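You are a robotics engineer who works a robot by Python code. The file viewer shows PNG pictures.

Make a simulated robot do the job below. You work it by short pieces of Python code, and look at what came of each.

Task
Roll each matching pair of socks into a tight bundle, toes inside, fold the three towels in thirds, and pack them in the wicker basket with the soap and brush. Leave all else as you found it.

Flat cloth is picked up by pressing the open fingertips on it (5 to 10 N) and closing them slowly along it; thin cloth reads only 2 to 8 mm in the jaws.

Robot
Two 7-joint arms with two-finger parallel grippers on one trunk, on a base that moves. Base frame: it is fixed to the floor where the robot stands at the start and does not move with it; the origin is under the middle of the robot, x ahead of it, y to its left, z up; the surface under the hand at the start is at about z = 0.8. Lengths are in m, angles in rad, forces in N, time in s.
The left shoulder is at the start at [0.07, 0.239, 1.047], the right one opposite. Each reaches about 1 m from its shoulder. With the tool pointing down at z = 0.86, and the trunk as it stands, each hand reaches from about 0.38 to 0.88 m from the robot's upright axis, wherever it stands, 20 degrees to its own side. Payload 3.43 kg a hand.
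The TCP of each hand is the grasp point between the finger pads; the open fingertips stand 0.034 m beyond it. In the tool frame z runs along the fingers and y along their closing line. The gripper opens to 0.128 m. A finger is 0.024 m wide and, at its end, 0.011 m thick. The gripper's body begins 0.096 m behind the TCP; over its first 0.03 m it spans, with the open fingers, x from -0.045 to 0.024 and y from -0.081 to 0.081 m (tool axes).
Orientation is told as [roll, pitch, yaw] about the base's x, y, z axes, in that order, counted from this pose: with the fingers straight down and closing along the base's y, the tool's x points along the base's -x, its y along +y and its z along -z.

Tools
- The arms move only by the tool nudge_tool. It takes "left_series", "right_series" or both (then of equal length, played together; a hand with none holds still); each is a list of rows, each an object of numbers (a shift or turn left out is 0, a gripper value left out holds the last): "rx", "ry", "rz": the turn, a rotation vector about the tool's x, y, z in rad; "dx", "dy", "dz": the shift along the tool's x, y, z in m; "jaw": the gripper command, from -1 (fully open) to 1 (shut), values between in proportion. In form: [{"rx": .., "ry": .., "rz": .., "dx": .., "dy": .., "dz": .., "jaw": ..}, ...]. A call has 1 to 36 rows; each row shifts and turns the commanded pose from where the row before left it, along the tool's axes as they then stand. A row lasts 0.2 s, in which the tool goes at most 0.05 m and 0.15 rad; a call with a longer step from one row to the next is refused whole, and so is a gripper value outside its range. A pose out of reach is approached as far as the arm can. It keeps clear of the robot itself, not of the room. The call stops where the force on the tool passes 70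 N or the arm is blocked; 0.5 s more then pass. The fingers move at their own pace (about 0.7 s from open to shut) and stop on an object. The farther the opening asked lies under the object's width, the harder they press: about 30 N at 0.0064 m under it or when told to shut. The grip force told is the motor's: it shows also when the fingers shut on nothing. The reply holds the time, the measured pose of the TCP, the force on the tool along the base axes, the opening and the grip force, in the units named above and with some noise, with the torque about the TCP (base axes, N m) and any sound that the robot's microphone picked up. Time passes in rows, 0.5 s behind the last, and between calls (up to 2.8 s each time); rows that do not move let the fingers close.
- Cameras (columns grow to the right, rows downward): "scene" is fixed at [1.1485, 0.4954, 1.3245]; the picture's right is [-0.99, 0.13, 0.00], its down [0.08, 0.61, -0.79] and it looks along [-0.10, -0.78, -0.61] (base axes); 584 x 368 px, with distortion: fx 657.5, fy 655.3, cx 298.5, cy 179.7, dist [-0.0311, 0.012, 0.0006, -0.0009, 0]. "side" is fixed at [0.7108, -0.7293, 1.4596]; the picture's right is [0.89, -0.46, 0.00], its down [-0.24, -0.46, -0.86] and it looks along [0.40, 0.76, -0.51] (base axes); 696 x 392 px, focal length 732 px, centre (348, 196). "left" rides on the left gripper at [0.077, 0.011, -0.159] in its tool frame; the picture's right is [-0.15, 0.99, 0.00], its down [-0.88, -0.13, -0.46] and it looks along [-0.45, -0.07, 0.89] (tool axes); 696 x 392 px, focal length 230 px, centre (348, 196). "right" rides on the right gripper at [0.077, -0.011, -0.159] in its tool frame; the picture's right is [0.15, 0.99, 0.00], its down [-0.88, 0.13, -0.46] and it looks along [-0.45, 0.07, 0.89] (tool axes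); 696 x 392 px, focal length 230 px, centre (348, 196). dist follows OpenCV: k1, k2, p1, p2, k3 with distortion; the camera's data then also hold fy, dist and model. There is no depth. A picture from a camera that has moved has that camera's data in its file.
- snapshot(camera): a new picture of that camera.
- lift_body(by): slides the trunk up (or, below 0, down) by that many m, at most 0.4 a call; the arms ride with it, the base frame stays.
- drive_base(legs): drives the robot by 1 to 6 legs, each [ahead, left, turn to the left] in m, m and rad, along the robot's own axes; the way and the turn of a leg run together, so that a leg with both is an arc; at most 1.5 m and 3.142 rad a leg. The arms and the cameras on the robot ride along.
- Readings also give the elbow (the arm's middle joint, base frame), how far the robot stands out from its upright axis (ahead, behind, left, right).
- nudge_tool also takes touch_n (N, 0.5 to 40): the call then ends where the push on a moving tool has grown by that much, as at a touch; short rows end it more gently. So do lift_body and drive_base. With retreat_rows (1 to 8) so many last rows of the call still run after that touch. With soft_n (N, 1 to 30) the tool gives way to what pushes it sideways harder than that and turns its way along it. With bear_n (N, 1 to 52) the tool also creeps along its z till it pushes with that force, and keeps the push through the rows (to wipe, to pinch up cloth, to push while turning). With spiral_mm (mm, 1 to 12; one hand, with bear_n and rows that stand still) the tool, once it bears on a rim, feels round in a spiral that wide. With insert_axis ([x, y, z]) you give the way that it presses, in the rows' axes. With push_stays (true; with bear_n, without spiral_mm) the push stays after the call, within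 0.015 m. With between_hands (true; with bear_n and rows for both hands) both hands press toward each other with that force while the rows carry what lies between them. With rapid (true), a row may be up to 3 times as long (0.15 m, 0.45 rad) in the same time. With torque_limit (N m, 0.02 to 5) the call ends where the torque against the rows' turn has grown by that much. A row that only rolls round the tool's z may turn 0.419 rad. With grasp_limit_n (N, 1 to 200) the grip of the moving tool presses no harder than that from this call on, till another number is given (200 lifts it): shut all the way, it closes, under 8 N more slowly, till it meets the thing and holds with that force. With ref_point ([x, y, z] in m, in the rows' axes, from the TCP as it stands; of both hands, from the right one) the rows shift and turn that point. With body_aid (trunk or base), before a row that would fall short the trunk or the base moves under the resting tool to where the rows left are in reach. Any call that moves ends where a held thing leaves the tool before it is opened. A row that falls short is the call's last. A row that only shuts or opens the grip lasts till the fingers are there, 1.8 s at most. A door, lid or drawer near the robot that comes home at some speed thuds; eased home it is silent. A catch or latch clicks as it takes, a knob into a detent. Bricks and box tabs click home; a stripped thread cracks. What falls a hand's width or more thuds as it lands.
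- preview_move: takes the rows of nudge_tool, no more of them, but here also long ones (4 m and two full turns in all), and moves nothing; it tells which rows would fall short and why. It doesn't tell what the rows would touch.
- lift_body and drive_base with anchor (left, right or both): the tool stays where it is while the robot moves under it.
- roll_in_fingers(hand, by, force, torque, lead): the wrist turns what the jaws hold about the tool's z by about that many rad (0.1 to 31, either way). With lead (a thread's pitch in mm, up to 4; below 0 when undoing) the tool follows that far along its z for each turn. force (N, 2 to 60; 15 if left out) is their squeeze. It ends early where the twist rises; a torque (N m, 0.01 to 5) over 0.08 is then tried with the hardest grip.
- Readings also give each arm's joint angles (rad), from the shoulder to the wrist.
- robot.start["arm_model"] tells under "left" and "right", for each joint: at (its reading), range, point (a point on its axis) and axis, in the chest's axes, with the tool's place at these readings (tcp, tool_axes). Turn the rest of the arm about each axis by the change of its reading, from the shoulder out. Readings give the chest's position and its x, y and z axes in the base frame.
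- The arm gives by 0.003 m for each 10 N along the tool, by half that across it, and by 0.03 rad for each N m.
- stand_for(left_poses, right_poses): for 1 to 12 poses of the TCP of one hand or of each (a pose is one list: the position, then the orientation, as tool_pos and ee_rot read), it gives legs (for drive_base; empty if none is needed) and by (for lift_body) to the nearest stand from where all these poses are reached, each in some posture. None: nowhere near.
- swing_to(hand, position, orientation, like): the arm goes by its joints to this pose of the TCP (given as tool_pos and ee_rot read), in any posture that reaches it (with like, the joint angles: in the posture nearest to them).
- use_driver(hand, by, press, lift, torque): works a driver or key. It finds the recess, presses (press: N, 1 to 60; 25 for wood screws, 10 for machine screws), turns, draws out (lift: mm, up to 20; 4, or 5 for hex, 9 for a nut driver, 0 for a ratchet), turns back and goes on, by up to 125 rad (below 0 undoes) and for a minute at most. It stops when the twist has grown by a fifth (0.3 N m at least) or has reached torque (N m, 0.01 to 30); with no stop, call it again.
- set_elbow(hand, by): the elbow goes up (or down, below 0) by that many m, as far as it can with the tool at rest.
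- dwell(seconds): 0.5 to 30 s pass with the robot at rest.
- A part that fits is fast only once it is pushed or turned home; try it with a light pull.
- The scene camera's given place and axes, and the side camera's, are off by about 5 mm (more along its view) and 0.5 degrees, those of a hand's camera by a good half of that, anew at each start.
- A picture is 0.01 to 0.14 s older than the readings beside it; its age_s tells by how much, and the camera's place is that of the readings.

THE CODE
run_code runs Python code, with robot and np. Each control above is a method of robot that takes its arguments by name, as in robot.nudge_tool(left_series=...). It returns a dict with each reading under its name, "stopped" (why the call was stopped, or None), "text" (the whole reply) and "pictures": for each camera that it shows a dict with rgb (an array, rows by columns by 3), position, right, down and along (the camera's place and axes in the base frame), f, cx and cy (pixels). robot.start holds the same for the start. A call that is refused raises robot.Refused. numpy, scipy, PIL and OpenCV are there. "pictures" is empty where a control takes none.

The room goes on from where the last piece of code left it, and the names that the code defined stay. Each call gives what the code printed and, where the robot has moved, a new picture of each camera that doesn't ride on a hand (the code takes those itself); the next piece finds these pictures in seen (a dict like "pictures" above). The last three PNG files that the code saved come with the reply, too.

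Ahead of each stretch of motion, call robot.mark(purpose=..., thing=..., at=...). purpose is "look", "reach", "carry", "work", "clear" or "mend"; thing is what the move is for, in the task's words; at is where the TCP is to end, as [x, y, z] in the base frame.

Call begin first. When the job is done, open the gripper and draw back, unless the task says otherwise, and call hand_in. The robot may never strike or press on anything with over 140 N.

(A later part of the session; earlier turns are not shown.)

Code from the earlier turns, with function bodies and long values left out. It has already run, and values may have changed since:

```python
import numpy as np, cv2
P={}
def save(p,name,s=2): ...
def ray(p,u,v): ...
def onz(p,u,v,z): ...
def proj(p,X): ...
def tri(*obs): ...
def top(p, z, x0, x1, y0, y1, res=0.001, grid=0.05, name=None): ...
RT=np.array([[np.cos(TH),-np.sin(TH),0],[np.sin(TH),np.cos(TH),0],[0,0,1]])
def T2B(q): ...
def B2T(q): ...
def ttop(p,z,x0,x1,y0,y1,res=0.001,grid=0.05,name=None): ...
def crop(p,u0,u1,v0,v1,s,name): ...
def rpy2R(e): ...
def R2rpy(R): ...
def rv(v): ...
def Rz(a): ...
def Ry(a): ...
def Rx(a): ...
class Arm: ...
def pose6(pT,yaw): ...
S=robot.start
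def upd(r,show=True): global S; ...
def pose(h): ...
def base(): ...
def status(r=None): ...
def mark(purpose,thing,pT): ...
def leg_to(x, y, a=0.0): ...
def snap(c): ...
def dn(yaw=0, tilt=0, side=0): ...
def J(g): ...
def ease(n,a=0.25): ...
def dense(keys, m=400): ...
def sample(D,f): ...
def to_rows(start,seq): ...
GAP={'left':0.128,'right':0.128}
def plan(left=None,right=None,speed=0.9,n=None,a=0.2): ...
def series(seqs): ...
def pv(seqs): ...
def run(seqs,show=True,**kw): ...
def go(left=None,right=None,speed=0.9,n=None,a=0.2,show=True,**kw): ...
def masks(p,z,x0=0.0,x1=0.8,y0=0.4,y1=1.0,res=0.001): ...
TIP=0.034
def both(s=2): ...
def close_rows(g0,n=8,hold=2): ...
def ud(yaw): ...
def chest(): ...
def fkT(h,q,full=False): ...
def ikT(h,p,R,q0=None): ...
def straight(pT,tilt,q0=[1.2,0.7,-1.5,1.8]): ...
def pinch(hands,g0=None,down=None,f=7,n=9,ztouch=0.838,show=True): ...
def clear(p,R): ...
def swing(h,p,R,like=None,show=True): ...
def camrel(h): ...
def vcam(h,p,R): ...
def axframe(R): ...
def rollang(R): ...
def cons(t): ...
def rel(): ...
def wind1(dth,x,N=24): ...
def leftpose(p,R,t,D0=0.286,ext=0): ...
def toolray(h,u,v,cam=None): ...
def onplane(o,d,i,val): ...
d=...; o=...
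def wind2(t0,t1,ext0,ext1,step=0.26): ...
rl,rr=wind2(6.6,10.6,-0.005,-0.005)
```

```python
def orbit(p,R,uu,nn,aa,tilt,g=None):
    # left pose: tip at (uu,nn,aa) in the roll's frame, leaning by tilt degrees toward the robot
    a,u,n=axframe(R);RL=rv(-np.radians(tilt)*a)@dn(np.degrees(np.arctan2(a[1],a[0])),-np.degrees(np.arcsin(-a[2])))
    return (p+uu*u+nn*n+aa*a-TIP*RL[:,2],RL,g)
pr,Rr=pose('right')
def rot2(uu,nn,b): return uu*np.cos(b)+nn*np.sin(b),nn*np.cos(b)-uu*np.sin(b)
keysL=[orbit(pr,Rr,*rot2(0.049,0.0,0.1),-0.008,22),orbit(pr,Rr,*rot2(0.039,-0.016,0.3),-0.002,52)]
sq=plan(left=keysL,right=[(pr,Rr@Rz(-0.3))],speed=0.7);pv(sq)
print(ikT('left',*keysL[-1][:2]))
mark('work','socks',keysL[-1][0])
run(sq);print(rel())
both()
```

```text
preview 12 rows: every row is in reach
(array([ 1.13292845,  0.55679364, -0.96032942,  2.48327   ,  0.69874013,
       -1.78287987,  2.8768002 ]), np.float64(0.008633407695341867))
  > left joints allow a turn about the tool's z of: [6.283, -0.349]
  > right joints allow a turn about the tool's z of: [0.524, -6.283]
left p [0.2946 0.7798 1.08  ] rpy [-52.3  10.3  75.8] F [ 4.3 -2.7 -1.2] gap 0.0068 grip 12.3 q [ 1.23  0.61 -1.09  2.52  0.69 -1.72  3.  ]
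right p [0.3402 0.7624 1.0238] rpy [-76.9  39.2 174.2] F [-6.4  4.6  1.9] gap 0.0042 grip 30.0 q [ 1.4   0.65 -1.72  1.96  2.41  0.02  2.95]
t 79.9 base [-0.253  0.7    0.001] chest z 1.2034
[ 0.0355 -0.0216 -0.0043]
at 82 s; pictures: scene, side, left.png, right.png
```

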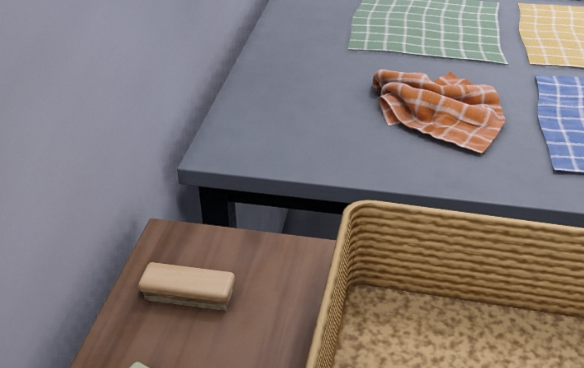

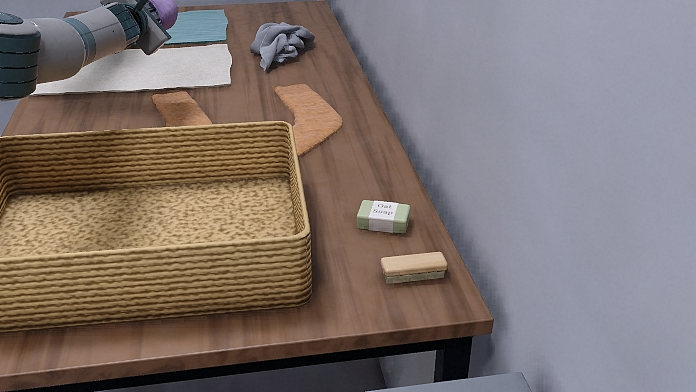

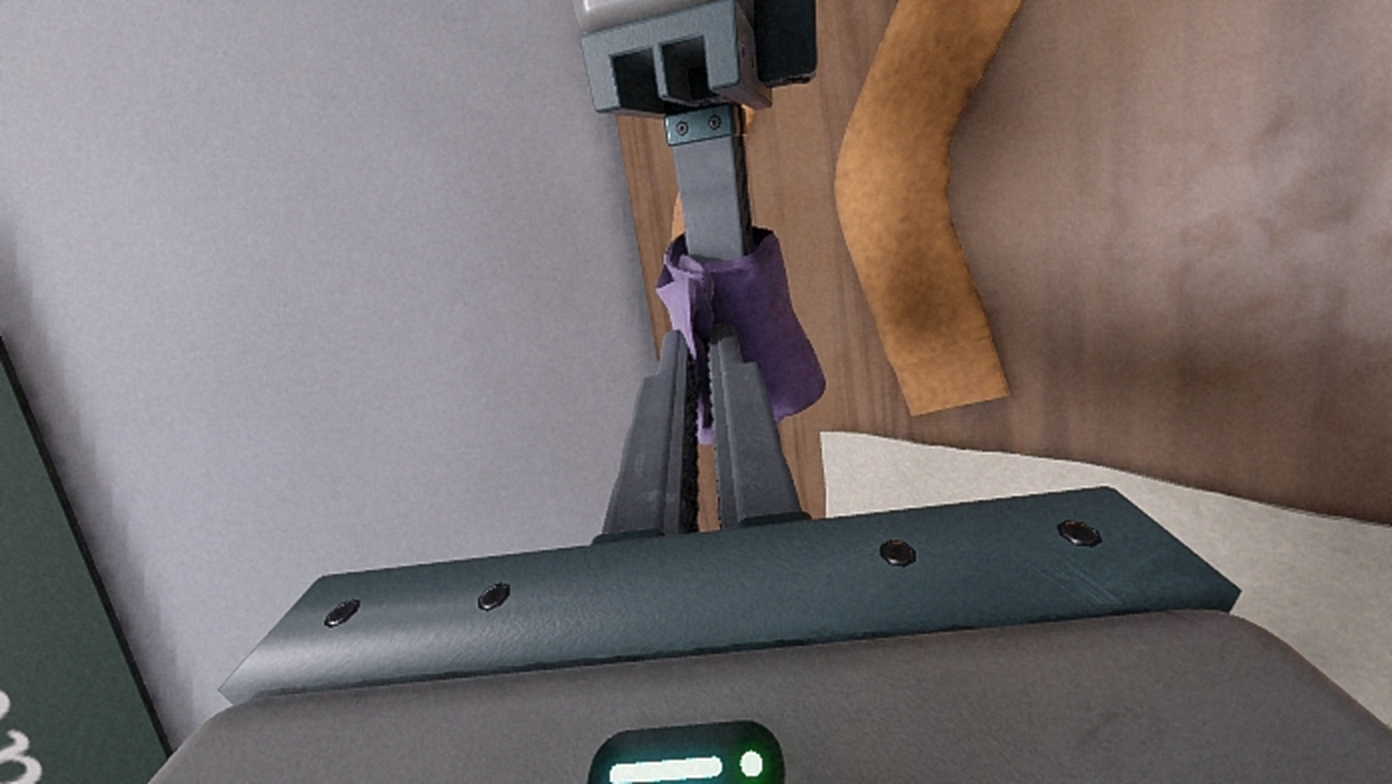

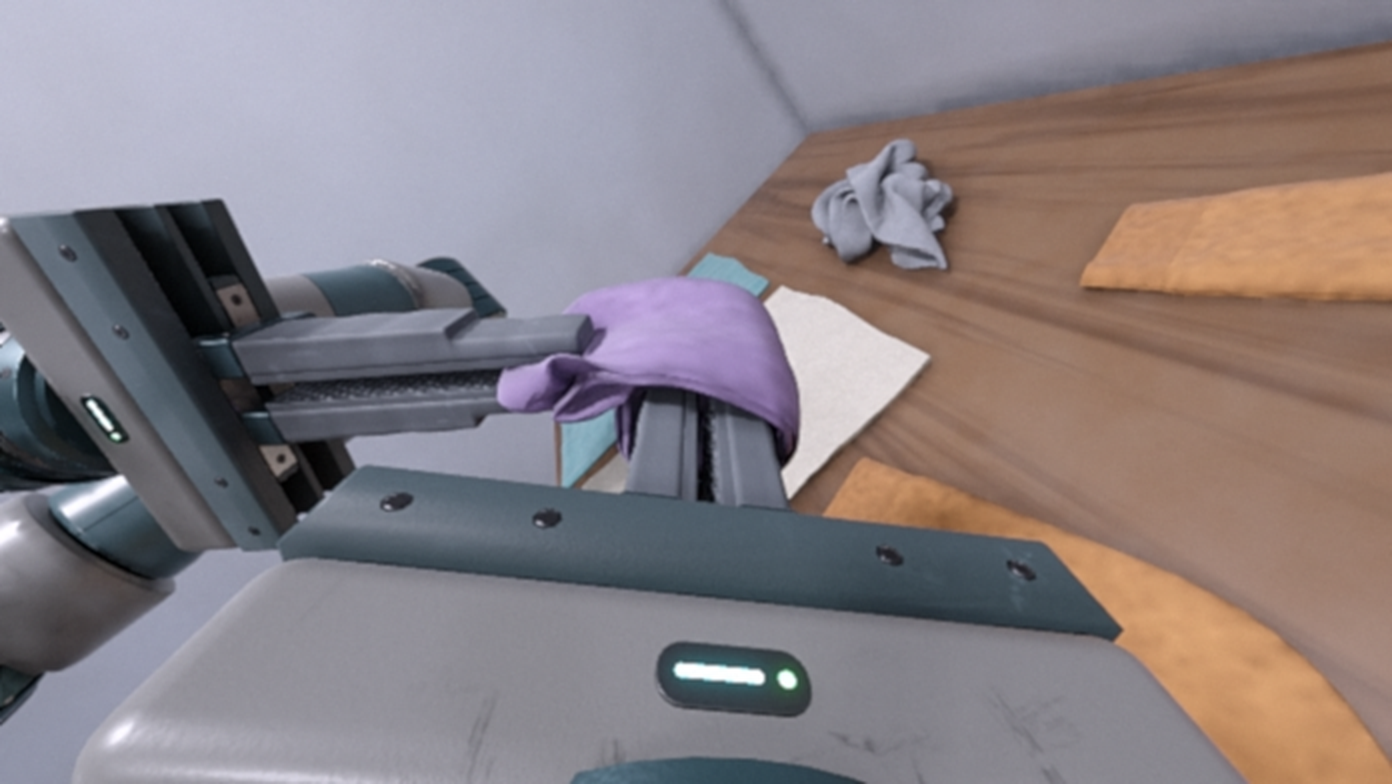

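```python
pl,Rl=pose('left');pr,Rr=pose('right')
k1=orbit(pr,Rr,0.085,-0.045,-0.02,25,0.05)
mark('clear','socks',k1[0])
sqL=[(pl,Rl,0.02),(pl-0.004*Rl[:,2],Rl,0.03)]
S2=plan(left=[(pl-0.025*Rl[:,2],Rl,0.04),k1],right=[(pr,Rr@Rz(-0.1)),(pr,Rr@Rz(-0.87))],speed=0.7)
sq={'left':sqL+[(a,b,max(g,0.03)) for a,b,g in S2['left']],'right':[(pr,Rr,None)]*2+S2['right']}
run(sq);print(rel(),rollang(pose('right')[1]))
both()
```

```text
> left hand out of reach, approached as far as the arm can: row 2 (row 2: joint 4, 7 at its end (1 is at the shoulder); short by 0.005 m and 0.0 rad)
  > left joints allow a turn about the tool's z of: [6.283, -0.349]
  > right joints allow a turn about the tool's z of: [0.524, -6.283]
left p [0.2926 0.7803 1.0805] rpy [-51.8  10.   75.9] F [-2.6  1.8 -1.4] gap 0.0297 grip 0.1 q [ 1.24  0.6  -1.09  2.52  0.71 -1.74  3.  ]
right p [0.343  0.7604 1.0248] rpy [-77.2  38.8 173.8] F [ 0.6 -0.3  2.3] gap 0.0042 grip 29.8 q [ 1.39  0.66 -1.71  1.95  2.41  0.01  2.95]
t 84.3 base [-0.253  0.7    0.001] chest z 1.2034
[ 0.035  -0.027  -0.0028] -2.2601601784982606
at 86 s; pictures: scene, side, left.png, right.png
```

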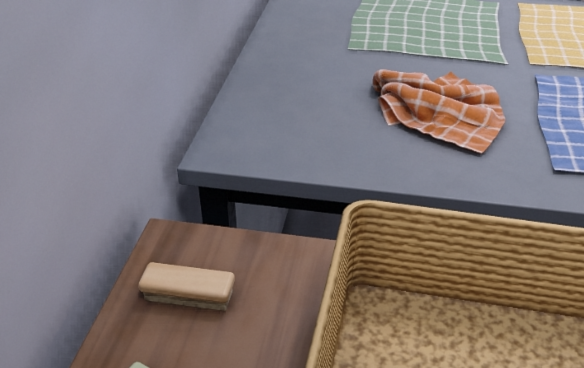

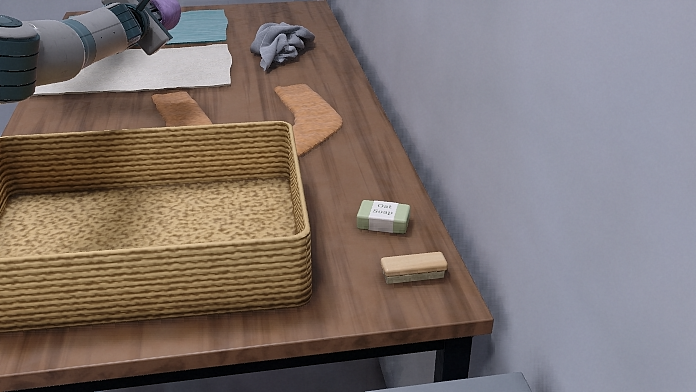

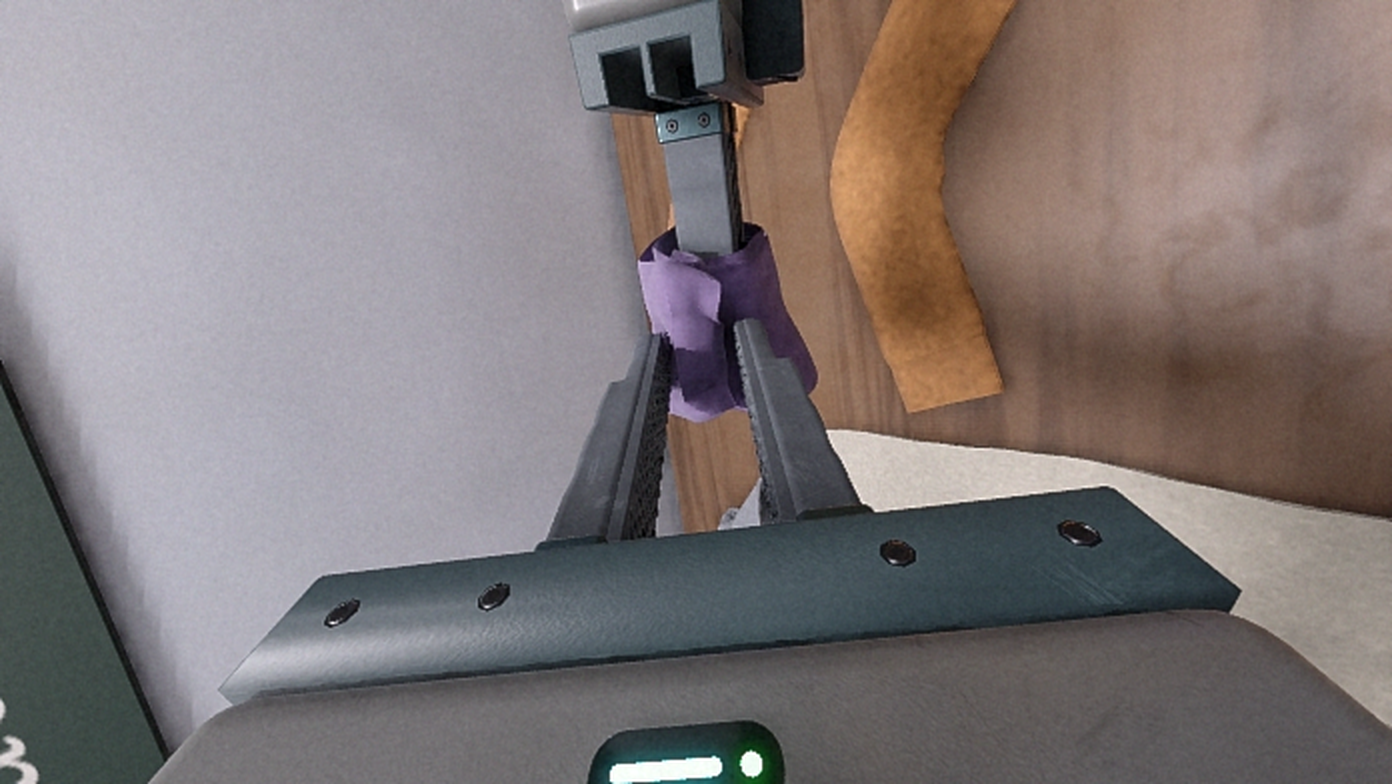

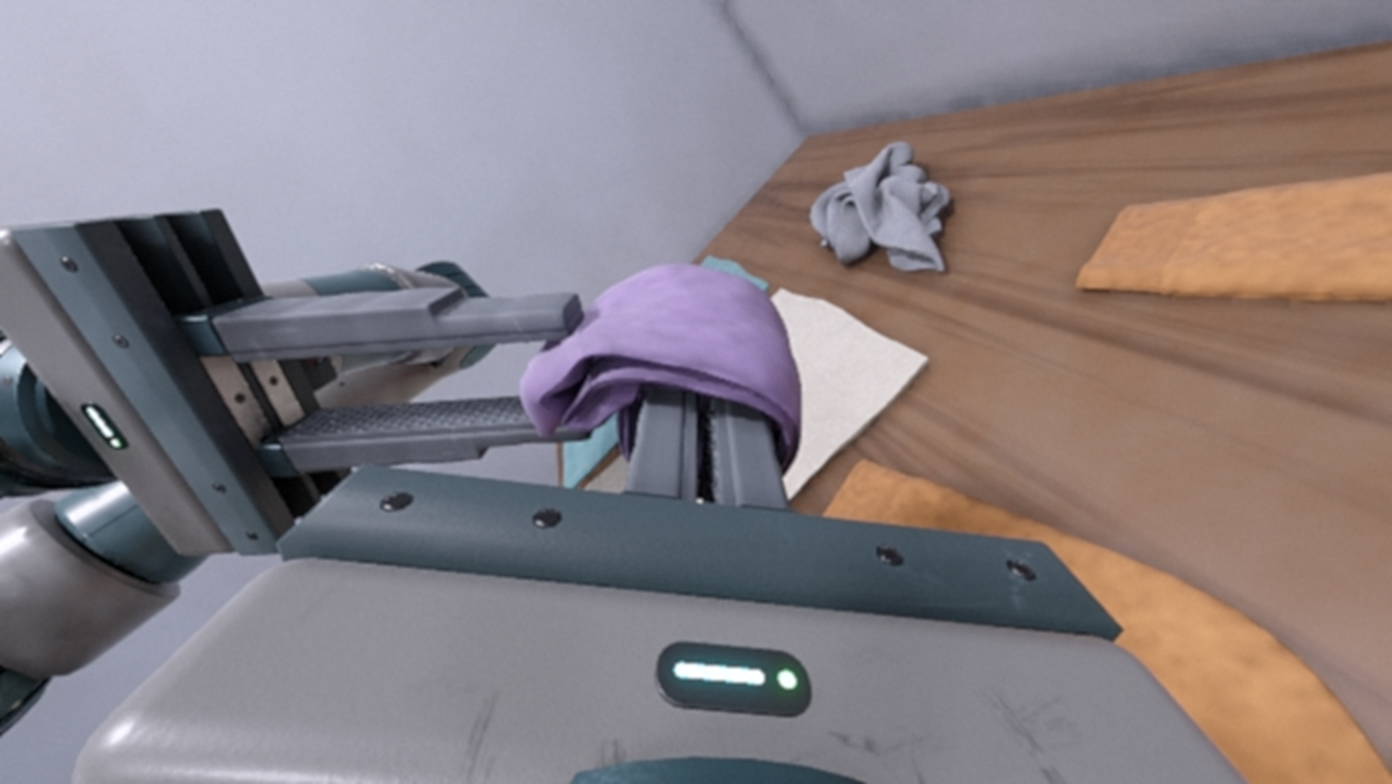

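```python
def short(r): return 'every row is in reach' not in r['text']
def safe(seqs,**kw):
    r=pv(seqs)
    if short(r): raise RuntimeError('not in reach')
    return run(seqs,**kw)
pl,Rl=pose('left');pr,Rr=pose('right');a,u,n=axframe(Rr);GAP['left']=0.03
k0=orbit(pr,Rr,0.033,-0.028,-0.003,48,0.04);k1=orbit(pr,Rr,0.05,-0.04,-0.005,35,0.045);k2=orbit(pr,Rr,0.10,-0.03,-0.02,10,0.05)
sq=plan(left=[k0,k1,k2],right=[(pr+0.018*n,Rr@Rz(-0.15)),(pr+0.03*n,Rr@Rz(-0.5)),(pr+0.03*n,Rr@Rz(-0.88))],speed=0.7)
mark('clear','socks',k2[0])
safe(sq);print(rel(),rollang(pose('right')[1]))
both()
```

```text
preview 11 rows: every row is in reach
  > left joints allow a turn about the tool's z of: [5.76, -0.175]
  > right joints allow a turn about the tool's z of: [1.396, -5.585]
left p [0.3099 0.7722 1.16  ] rpy [-10.1  10.1  75.4] F [-1.7  0.  -0.9] gap 0.0497 grip 0.1 q [ 1.67  0.52 -1.17  1.89  1.7  -1.74  2.74]
right p [0.3715 0.7528 1.025 ] rpy [  -0.6   80.  -105. ] F [ 0.6 -0.8  1.7] gap 0.0042 grip 30.0 q [ 1.25  0.65 -1.5   1.87  2.   -0.16  2.42]
t 90.0 base [-0.253  0.7    0.001] chest z 1.2041
[ 0.1001 -0.0585 -0.0202] -3.1398266990145363
at 90 s; pictures: scene, side, left.png, right.png
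```

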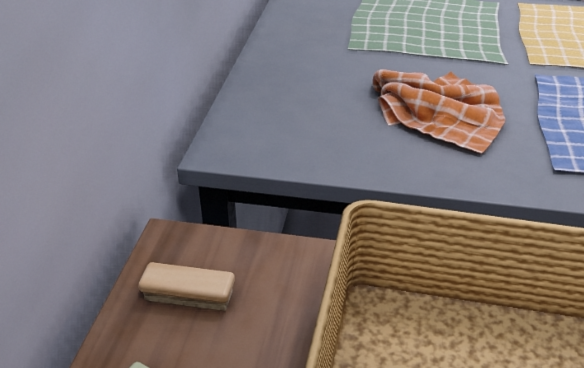

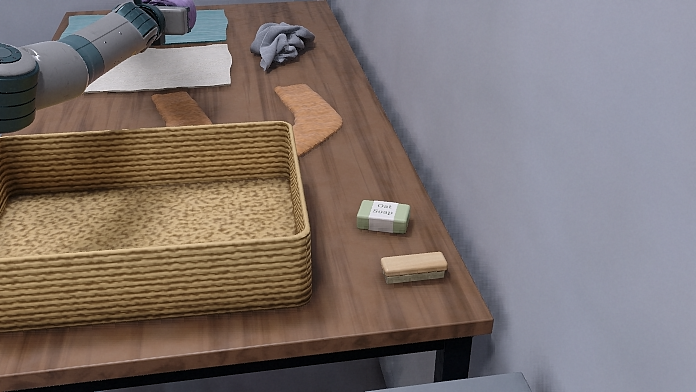

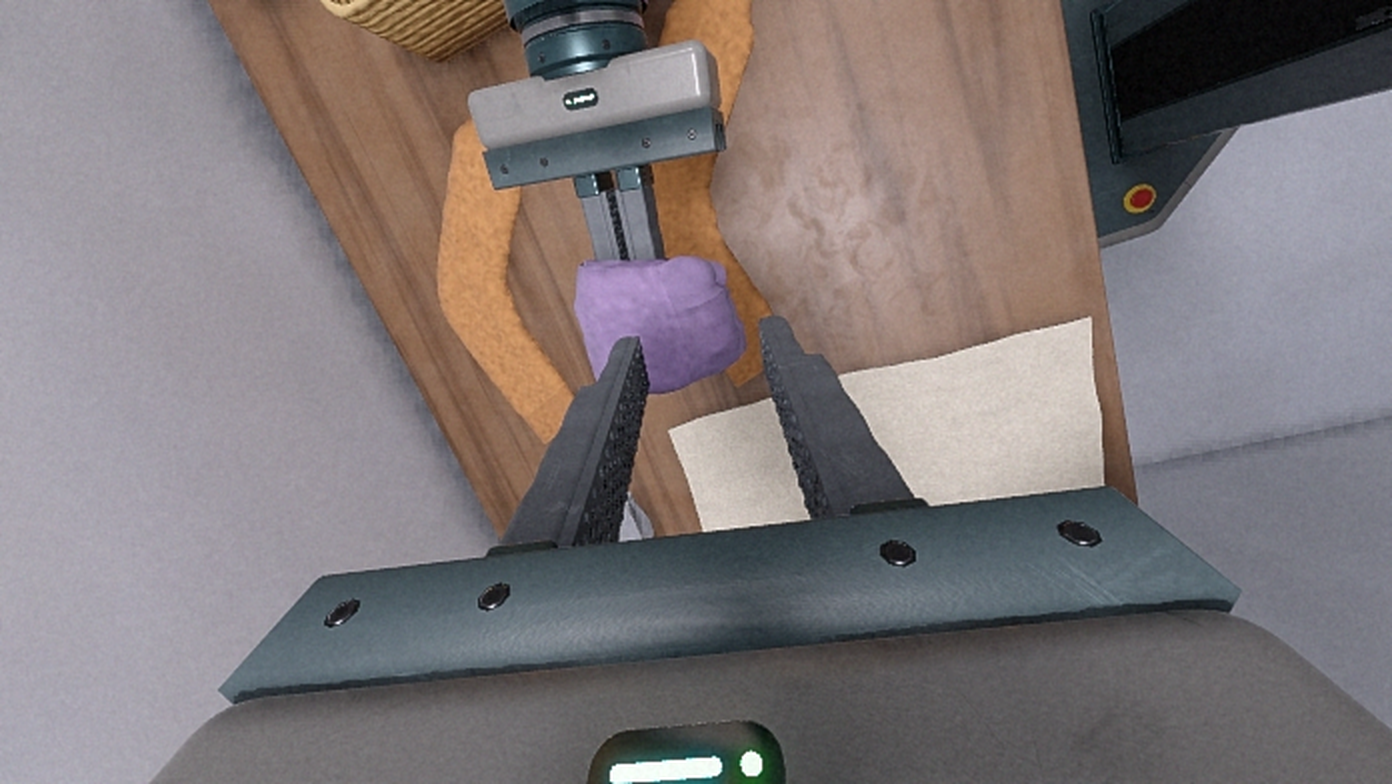

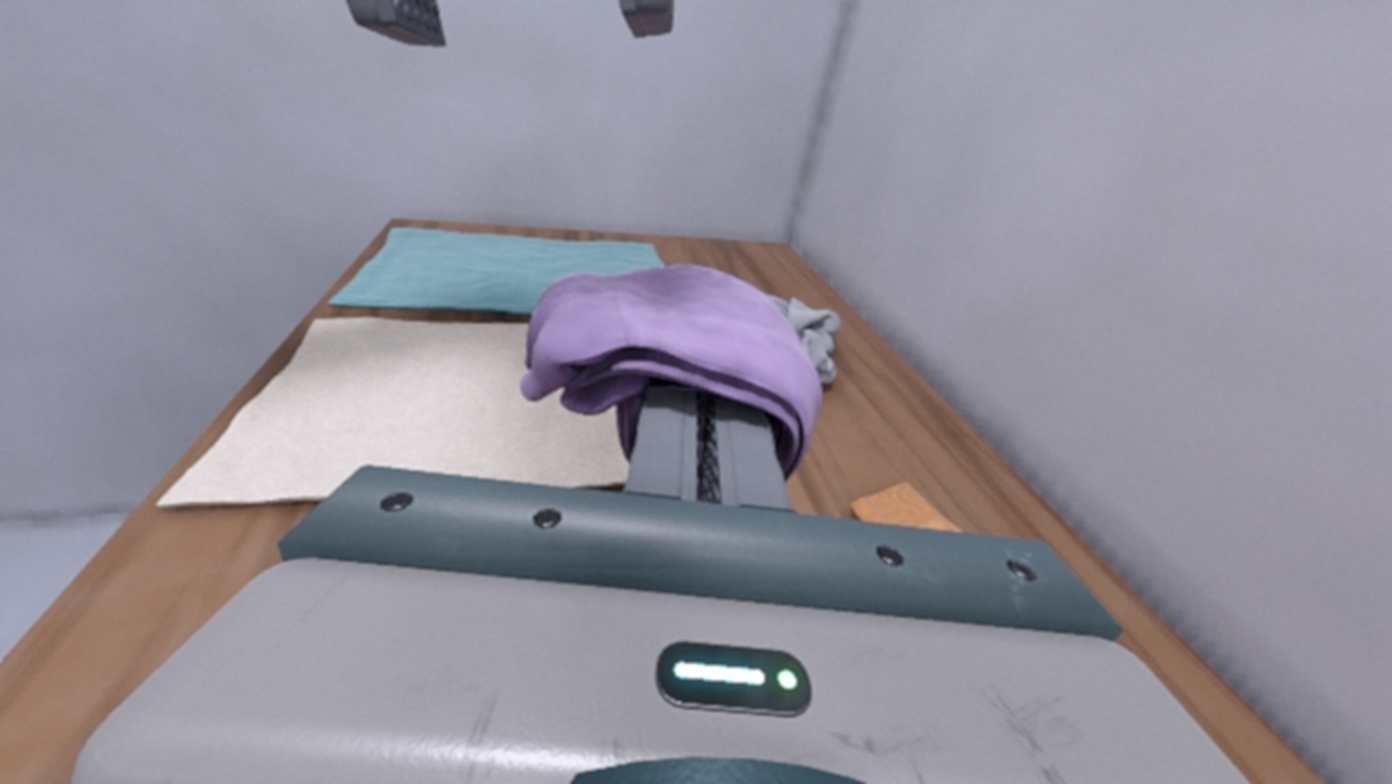

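```python
print('edge',[B2T(onz(P['left'],u/2,v/2,0.80)).round(4) for u,v in[(1063,10),(1100,255),(1135,490)]])
for uv in[(615,262),(680,257),(650,393),(745,345),(577,300)]:
    o,d=toolray('right',*uv,'left');print(uv,onplane(o,d,0,0.025),onplane(o,d,0,0.01))
def lev(psi,tilt,th):
    # level tool: heading psi, tilt down (deg), roll angle th as rollang() counts it
    a=np.array([np.cos(np.radians(psi))*np.cos(np.radians(tilt)),np.sin(np.radians(psi))*np.cos(np.radians(tilt)),-np.sin(np.radians(tilt))])
    u=np.array([0,0,1.])-a*a[2];u/=np.linalg.norm(u);n=np.cross(a,u)
    x=-(u*np.cos(th)+n*np.sin(th));return np.stack([x,np.cross(a,x),a],1)
b=base();BX,BY=-0.50,0.76
off=np.array([b[0]-BX,b[1]-BY,0])
keysR=[(np.array([0.11,0.70,1.0])+off,lev(45,8,np.pi-0.5)),(np.array([0.08,0.56,0.91])+off,lev(0,3,np.pi-1.9)),(np.array([0.08,0.60,0.83])+off,lev(0,3,np.pi-1.9)),(np.array([0.08,0.58,0.83])+off,lev(0,3,np.pi-1.4))]
keysL=[(np.array([0.05,0.72,1.12])+off,dn(40)),(np.array([0.03,0.62,1.05])+off,dn(0)),(np.array([0.02,0.58,0.95])+off,dn(0,-3)),(np.array([0.018,0.58,0.845])+off,dn(0,-3))]
sq=plan(left=keysL,right=keysR);pv(sq)
for h in sq:
    q=S[h+'_joint angles']
    for s in sq[h][::2]:q,e=ikT(h,s[0],s[1],q)
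    print(h,q.round(2),e,fkT(h,q,True)[2][3]-off)
```

```text
edge [array([-0.0043,  0.64  ,  0.8   ]), array([-0.0028,  0.8526,  0.8   ]), array([-5.0000e-04,  1.1129e+00,  8.0000e-01])]
(615, 262) [ 0.025  -0.0007 -0.0495] [ 0.01    0.0053 -0.0468]
(680, 257) [ 0.025  -0.0401 -0.0479] [ 0.01   -0.0364 -0.0451]
(650, 393) [ 0.025  -0.0045  0.0384] [0.01   0.0012 0.0462]
(745, 345) [ 0.025  -0.0716  0.0088] [ 0.01   -0.0697  0.0149]
(577, 300) [ 0.025   0.0296 -0.0293] [ 0.01    0.0373 -0.0255]
preview 28 rows: every row is in reach
left [ 1.31 -0.12 -1.57  1.39  1.36 -1.56  1.52] 1.6173615050197128e-06 [-0.01981844  0.91419641  1.09616581]
right [ 1.23  0.5  -2.39  2.06  2.56  1.87  0.82] 4.96791912839524e-07 [-0.07017405  0.33230052  1.05452281]
at 90 s; pictures: scene, side
```

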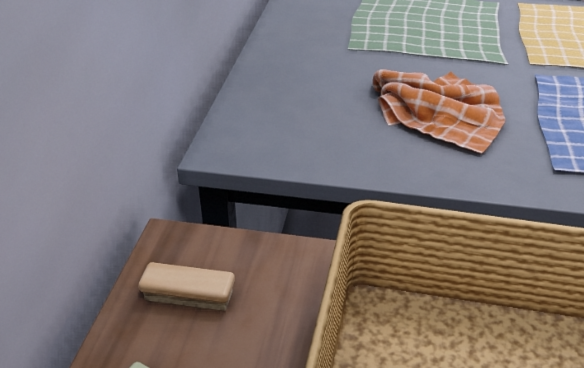

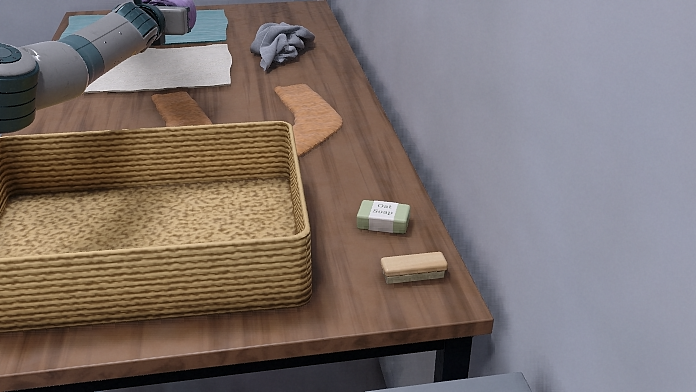

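```python
mark('carry','socks',[0.075,0.56,0.90])
upd(robot.drive_base(legs=[leg_to(BX,BY,0)]),False)
keysR=[(np.array([0.105,0.69,0.99]),lev(42,8,np.pi-0.6)),(np.array([0.075,0.555,0.905]),lev(0,3,np.pi-1.8))]
keysL=[(np.array([0.05,0.74,1.13]),dn(38),0.046),(np.array([0.02,0.61,1.04]),dn(0,-3),0.04)]
safe(plan(left=keysL,right=keysR,speed=0.7));print(rel(),rollang(pose('right')[1]))
both()
```

```text
preview 25 rows: every row is in reach
  > left joints allow a turn about the tool's z of: [4.538, -1.396]
  > right joints allow a turn about the tool's z of: [4.538, -3.491]
left p [0.0195 0.6092 1.0402] rpy [0.1 3.1 0.1] F [ 0.   0.2 -0.2] gap 0.0407 grip 0.1 q [ 1.64 -0.04 -1.46  1.53  1.69 -1.68  1.59]
right p [0.0736 0.5549 0.9049] rpy [ 87.  -12.8 -89.4] F [-0.3  1.6  2.3] gap 0.0042 grip 29.8 q [ 1.09  0.77 -2.    2.28  2.43  1.69  0.08]
t 98.8 base [-0.495  0.758 -0.002] chest z 1.2036
[ 0.0983 -0.0543 -0.0612] 1.3474953987888356
at 101 s; pictures: scene, side, left.png, right.png
```

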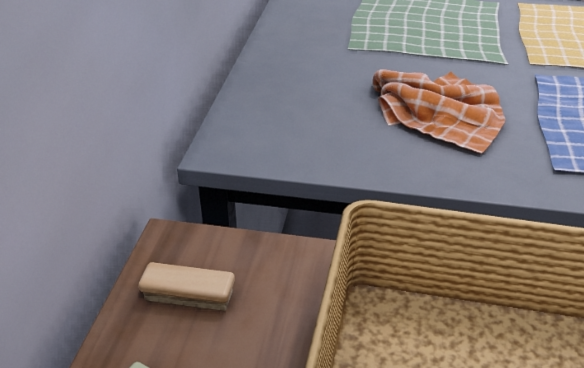

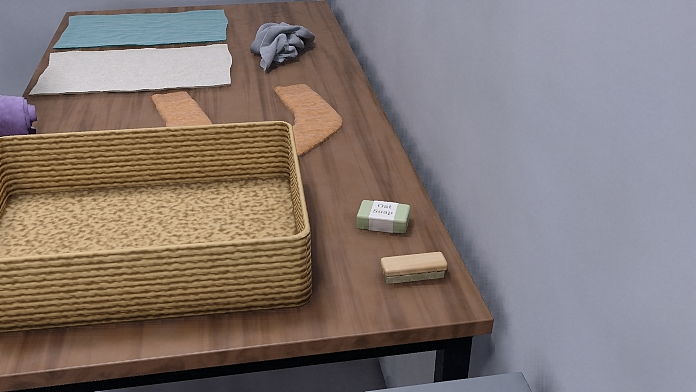

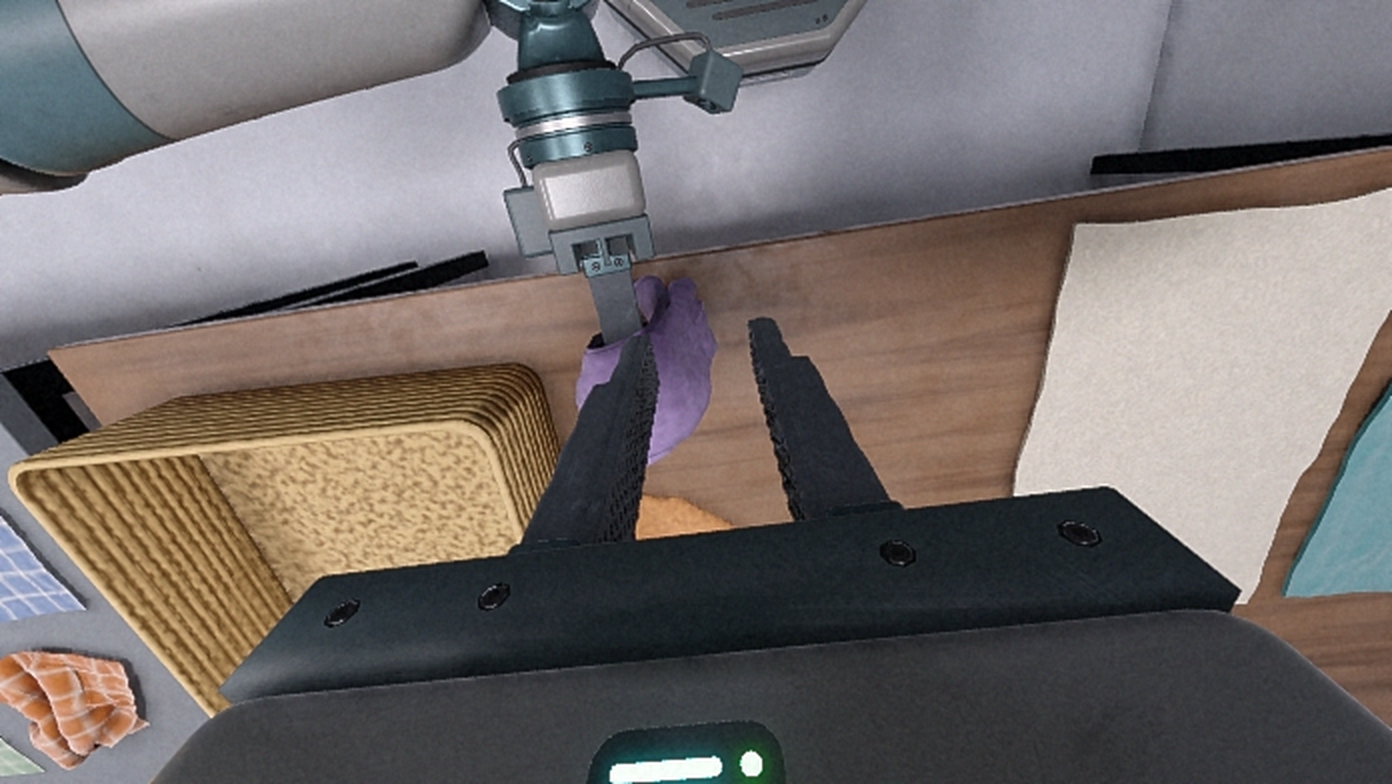

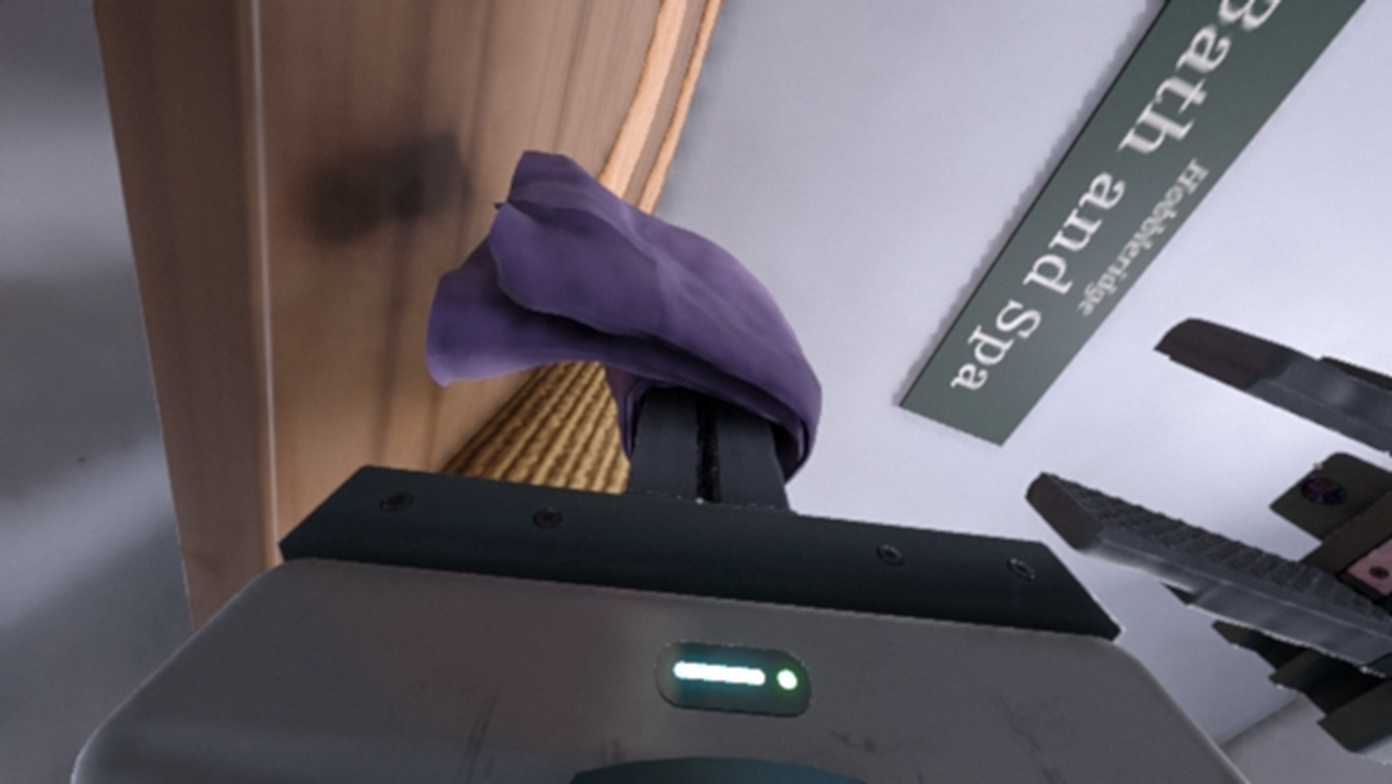

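```python
th0=1.347
keysR=[(np.array([0.075,0.556,0.875]),lev(0,3,th0)),(np.array([0.075,0.575,0.852]),lev(0,3,th0)),(np.array([0.075,0.600,0.837]),lev(0,2,th0+0.08)),(np.array([0.075,0.620,0.833]),lev(0,2,np.pi/2))]
keysL=[(np.array([0.014,0.62,0.95]),dn(0,-2),0.034)]
mark('carry','socks',keysR[-1][0])
safe(plan(left=keysL,right=keysR,speed=0.3));print(rel(),rollang(pose('right')[1]))
both()
```

```text
preview 12 rows: every row is in reach
  > left joints allow a turn about the tool's z of: [4.538, -1.396]
  > right joints allow a turn about the tool's z of: [4.189, -3.665]
left p [0.0141 0.62   0.9498] rpy [-0.1  2.1  0.1] F [-0.2  0.2  0.1] gap 0.0348 grip 0.1 q [ 1.52 -0.01 -1.55  1.6   1.55 -1.59  1.62]
right p [0.0744 0.6198 0.8331] rpy [ 87.9  -0.4 -89.9] F [0.7 0.8 2.2] gap 0.0042 grip 30.6 q [ 0.92  0.58 -1.95  2.05  2.35  1.7   0.3 ]
t 104.9 base [-0.495  0.758 -0.002] chest z 1.2043
[ 0.0804 -0.0002 -0.0646] 1.5637915853811752
at 107 s; pictures: scene, side, left.png, right.png
```

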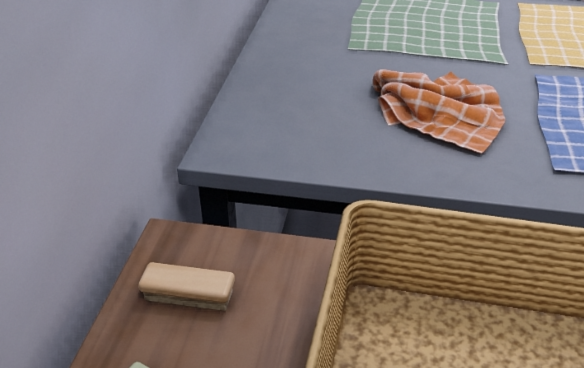

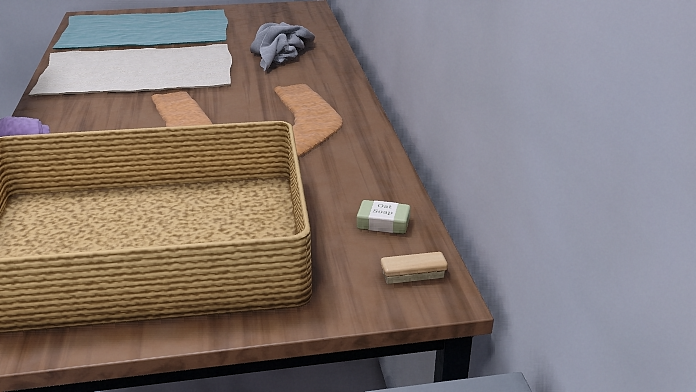

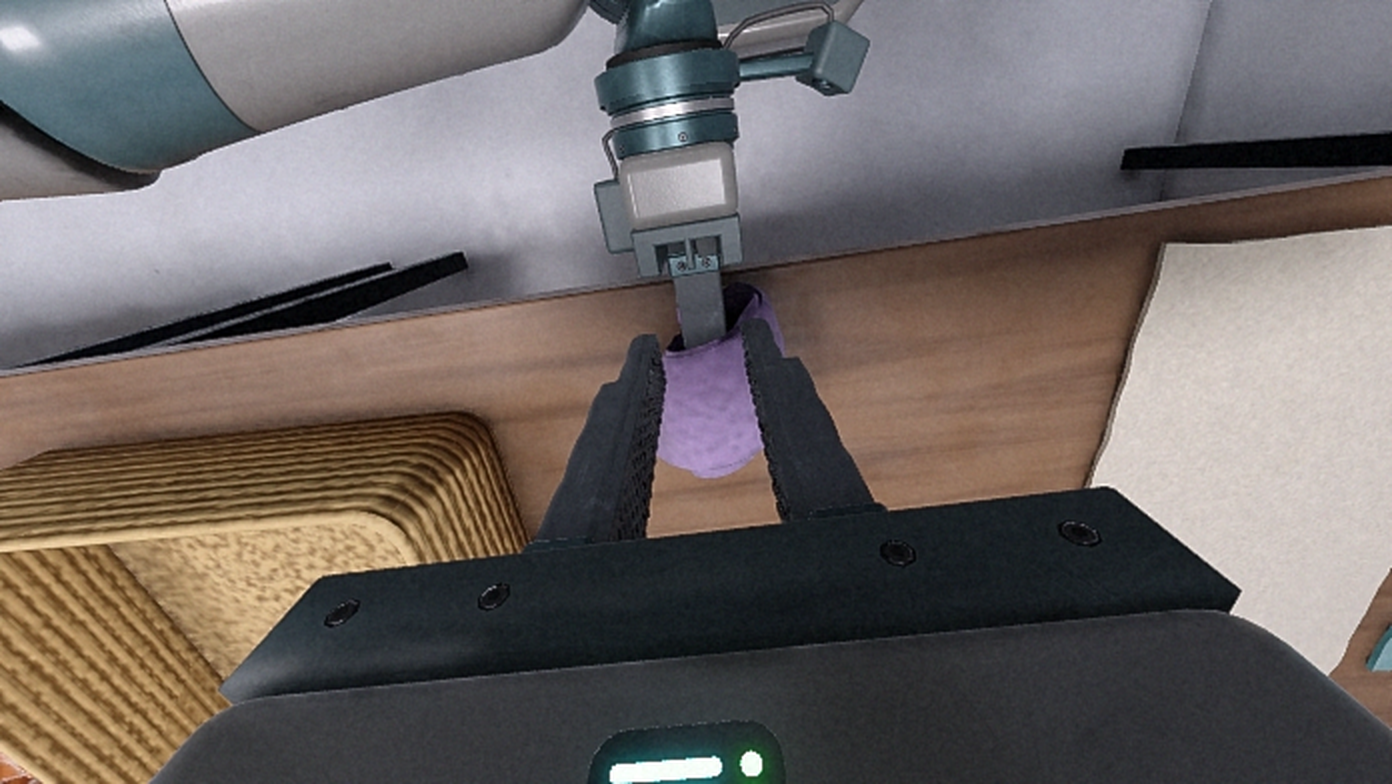

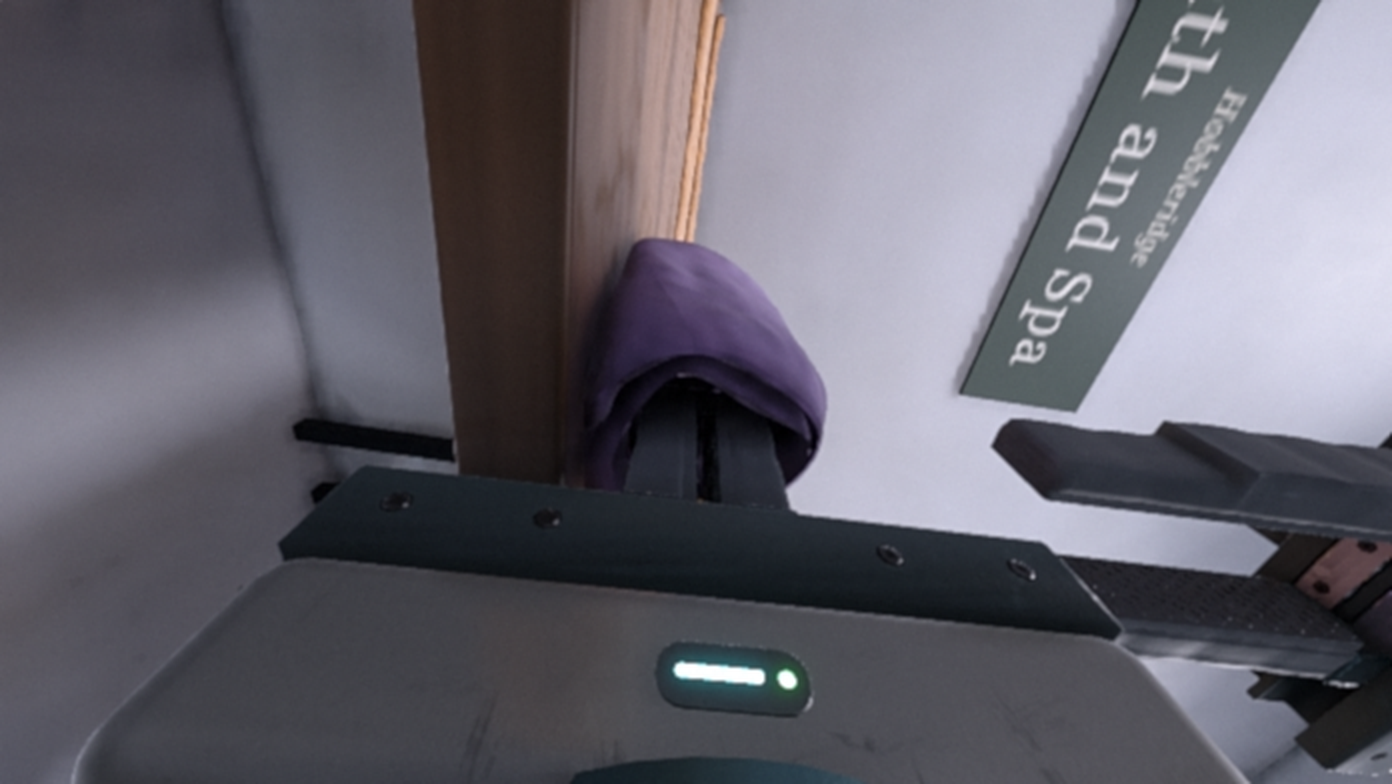

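```python
print([B2T(onz(P['left'],u/2,v/2,z)).round(4) for u,v,z in[(745,283,0.81),(770,300,0.825),(700,347,0.86),(712,476,0.85)]])
keysR=[(np.array([0.075,0.624,0.829]),lev(0,2,np.pi/2)),(np.array([0.075,0.640,0.828]),lev(0,2,np.pi/2))]
keysL=[(np.array([0.004,0.64,0.91]),dn(0,-2),0.03)]
mark('work','socks',keysR[-1][0])
sq=plan(left=keysL,right=keysR,n=6)
for h in sq: sq[h]+=[sq[h][-1]]*2
safe(sq);print(rel(),rollang(pose('right')[1]))
both()
```

```text
[array([0.0089, 0.6519, 0.81  ]), array([0.0184, 0.6653, 0.825 ]), array([0.0307, 0.6193, 0.86  ]), array([0.1276, 0.6138, 0.85  ])]
preview 8 rows: every row is in reach
  > left joints allow a turn about the tool's z of: [4.538, -1.396]
  > right joints allow a turn about the tool's z of: [4.014, -3.665]
left p [0.0046 0.6406 0.9098] rpy [ 0.1  1.8 -0.2] F [-0.2 -0.4  0.2] gap 0.0319 grip 0.0 q [ 1.46  0.04 -1.59  1.68  1.48 -1.56  1.64]
right p [0.0756 0.6397 0.8286] rpy [ 88.    0.3 -90. ] F [0.2 0.7 4.1] gap 0.0042 grip 30.2 q [ 0.86  0.55 -1.88  2.02  2.33  1.68  0.27]
t 109.4 base [-0.495  0.758 -0.002] chest z 1.2046
[ 0.0447 -0.001  -0.0737] 1.5757993552331067
at 109 s; pictures: scene, side, left.png, right.png
```

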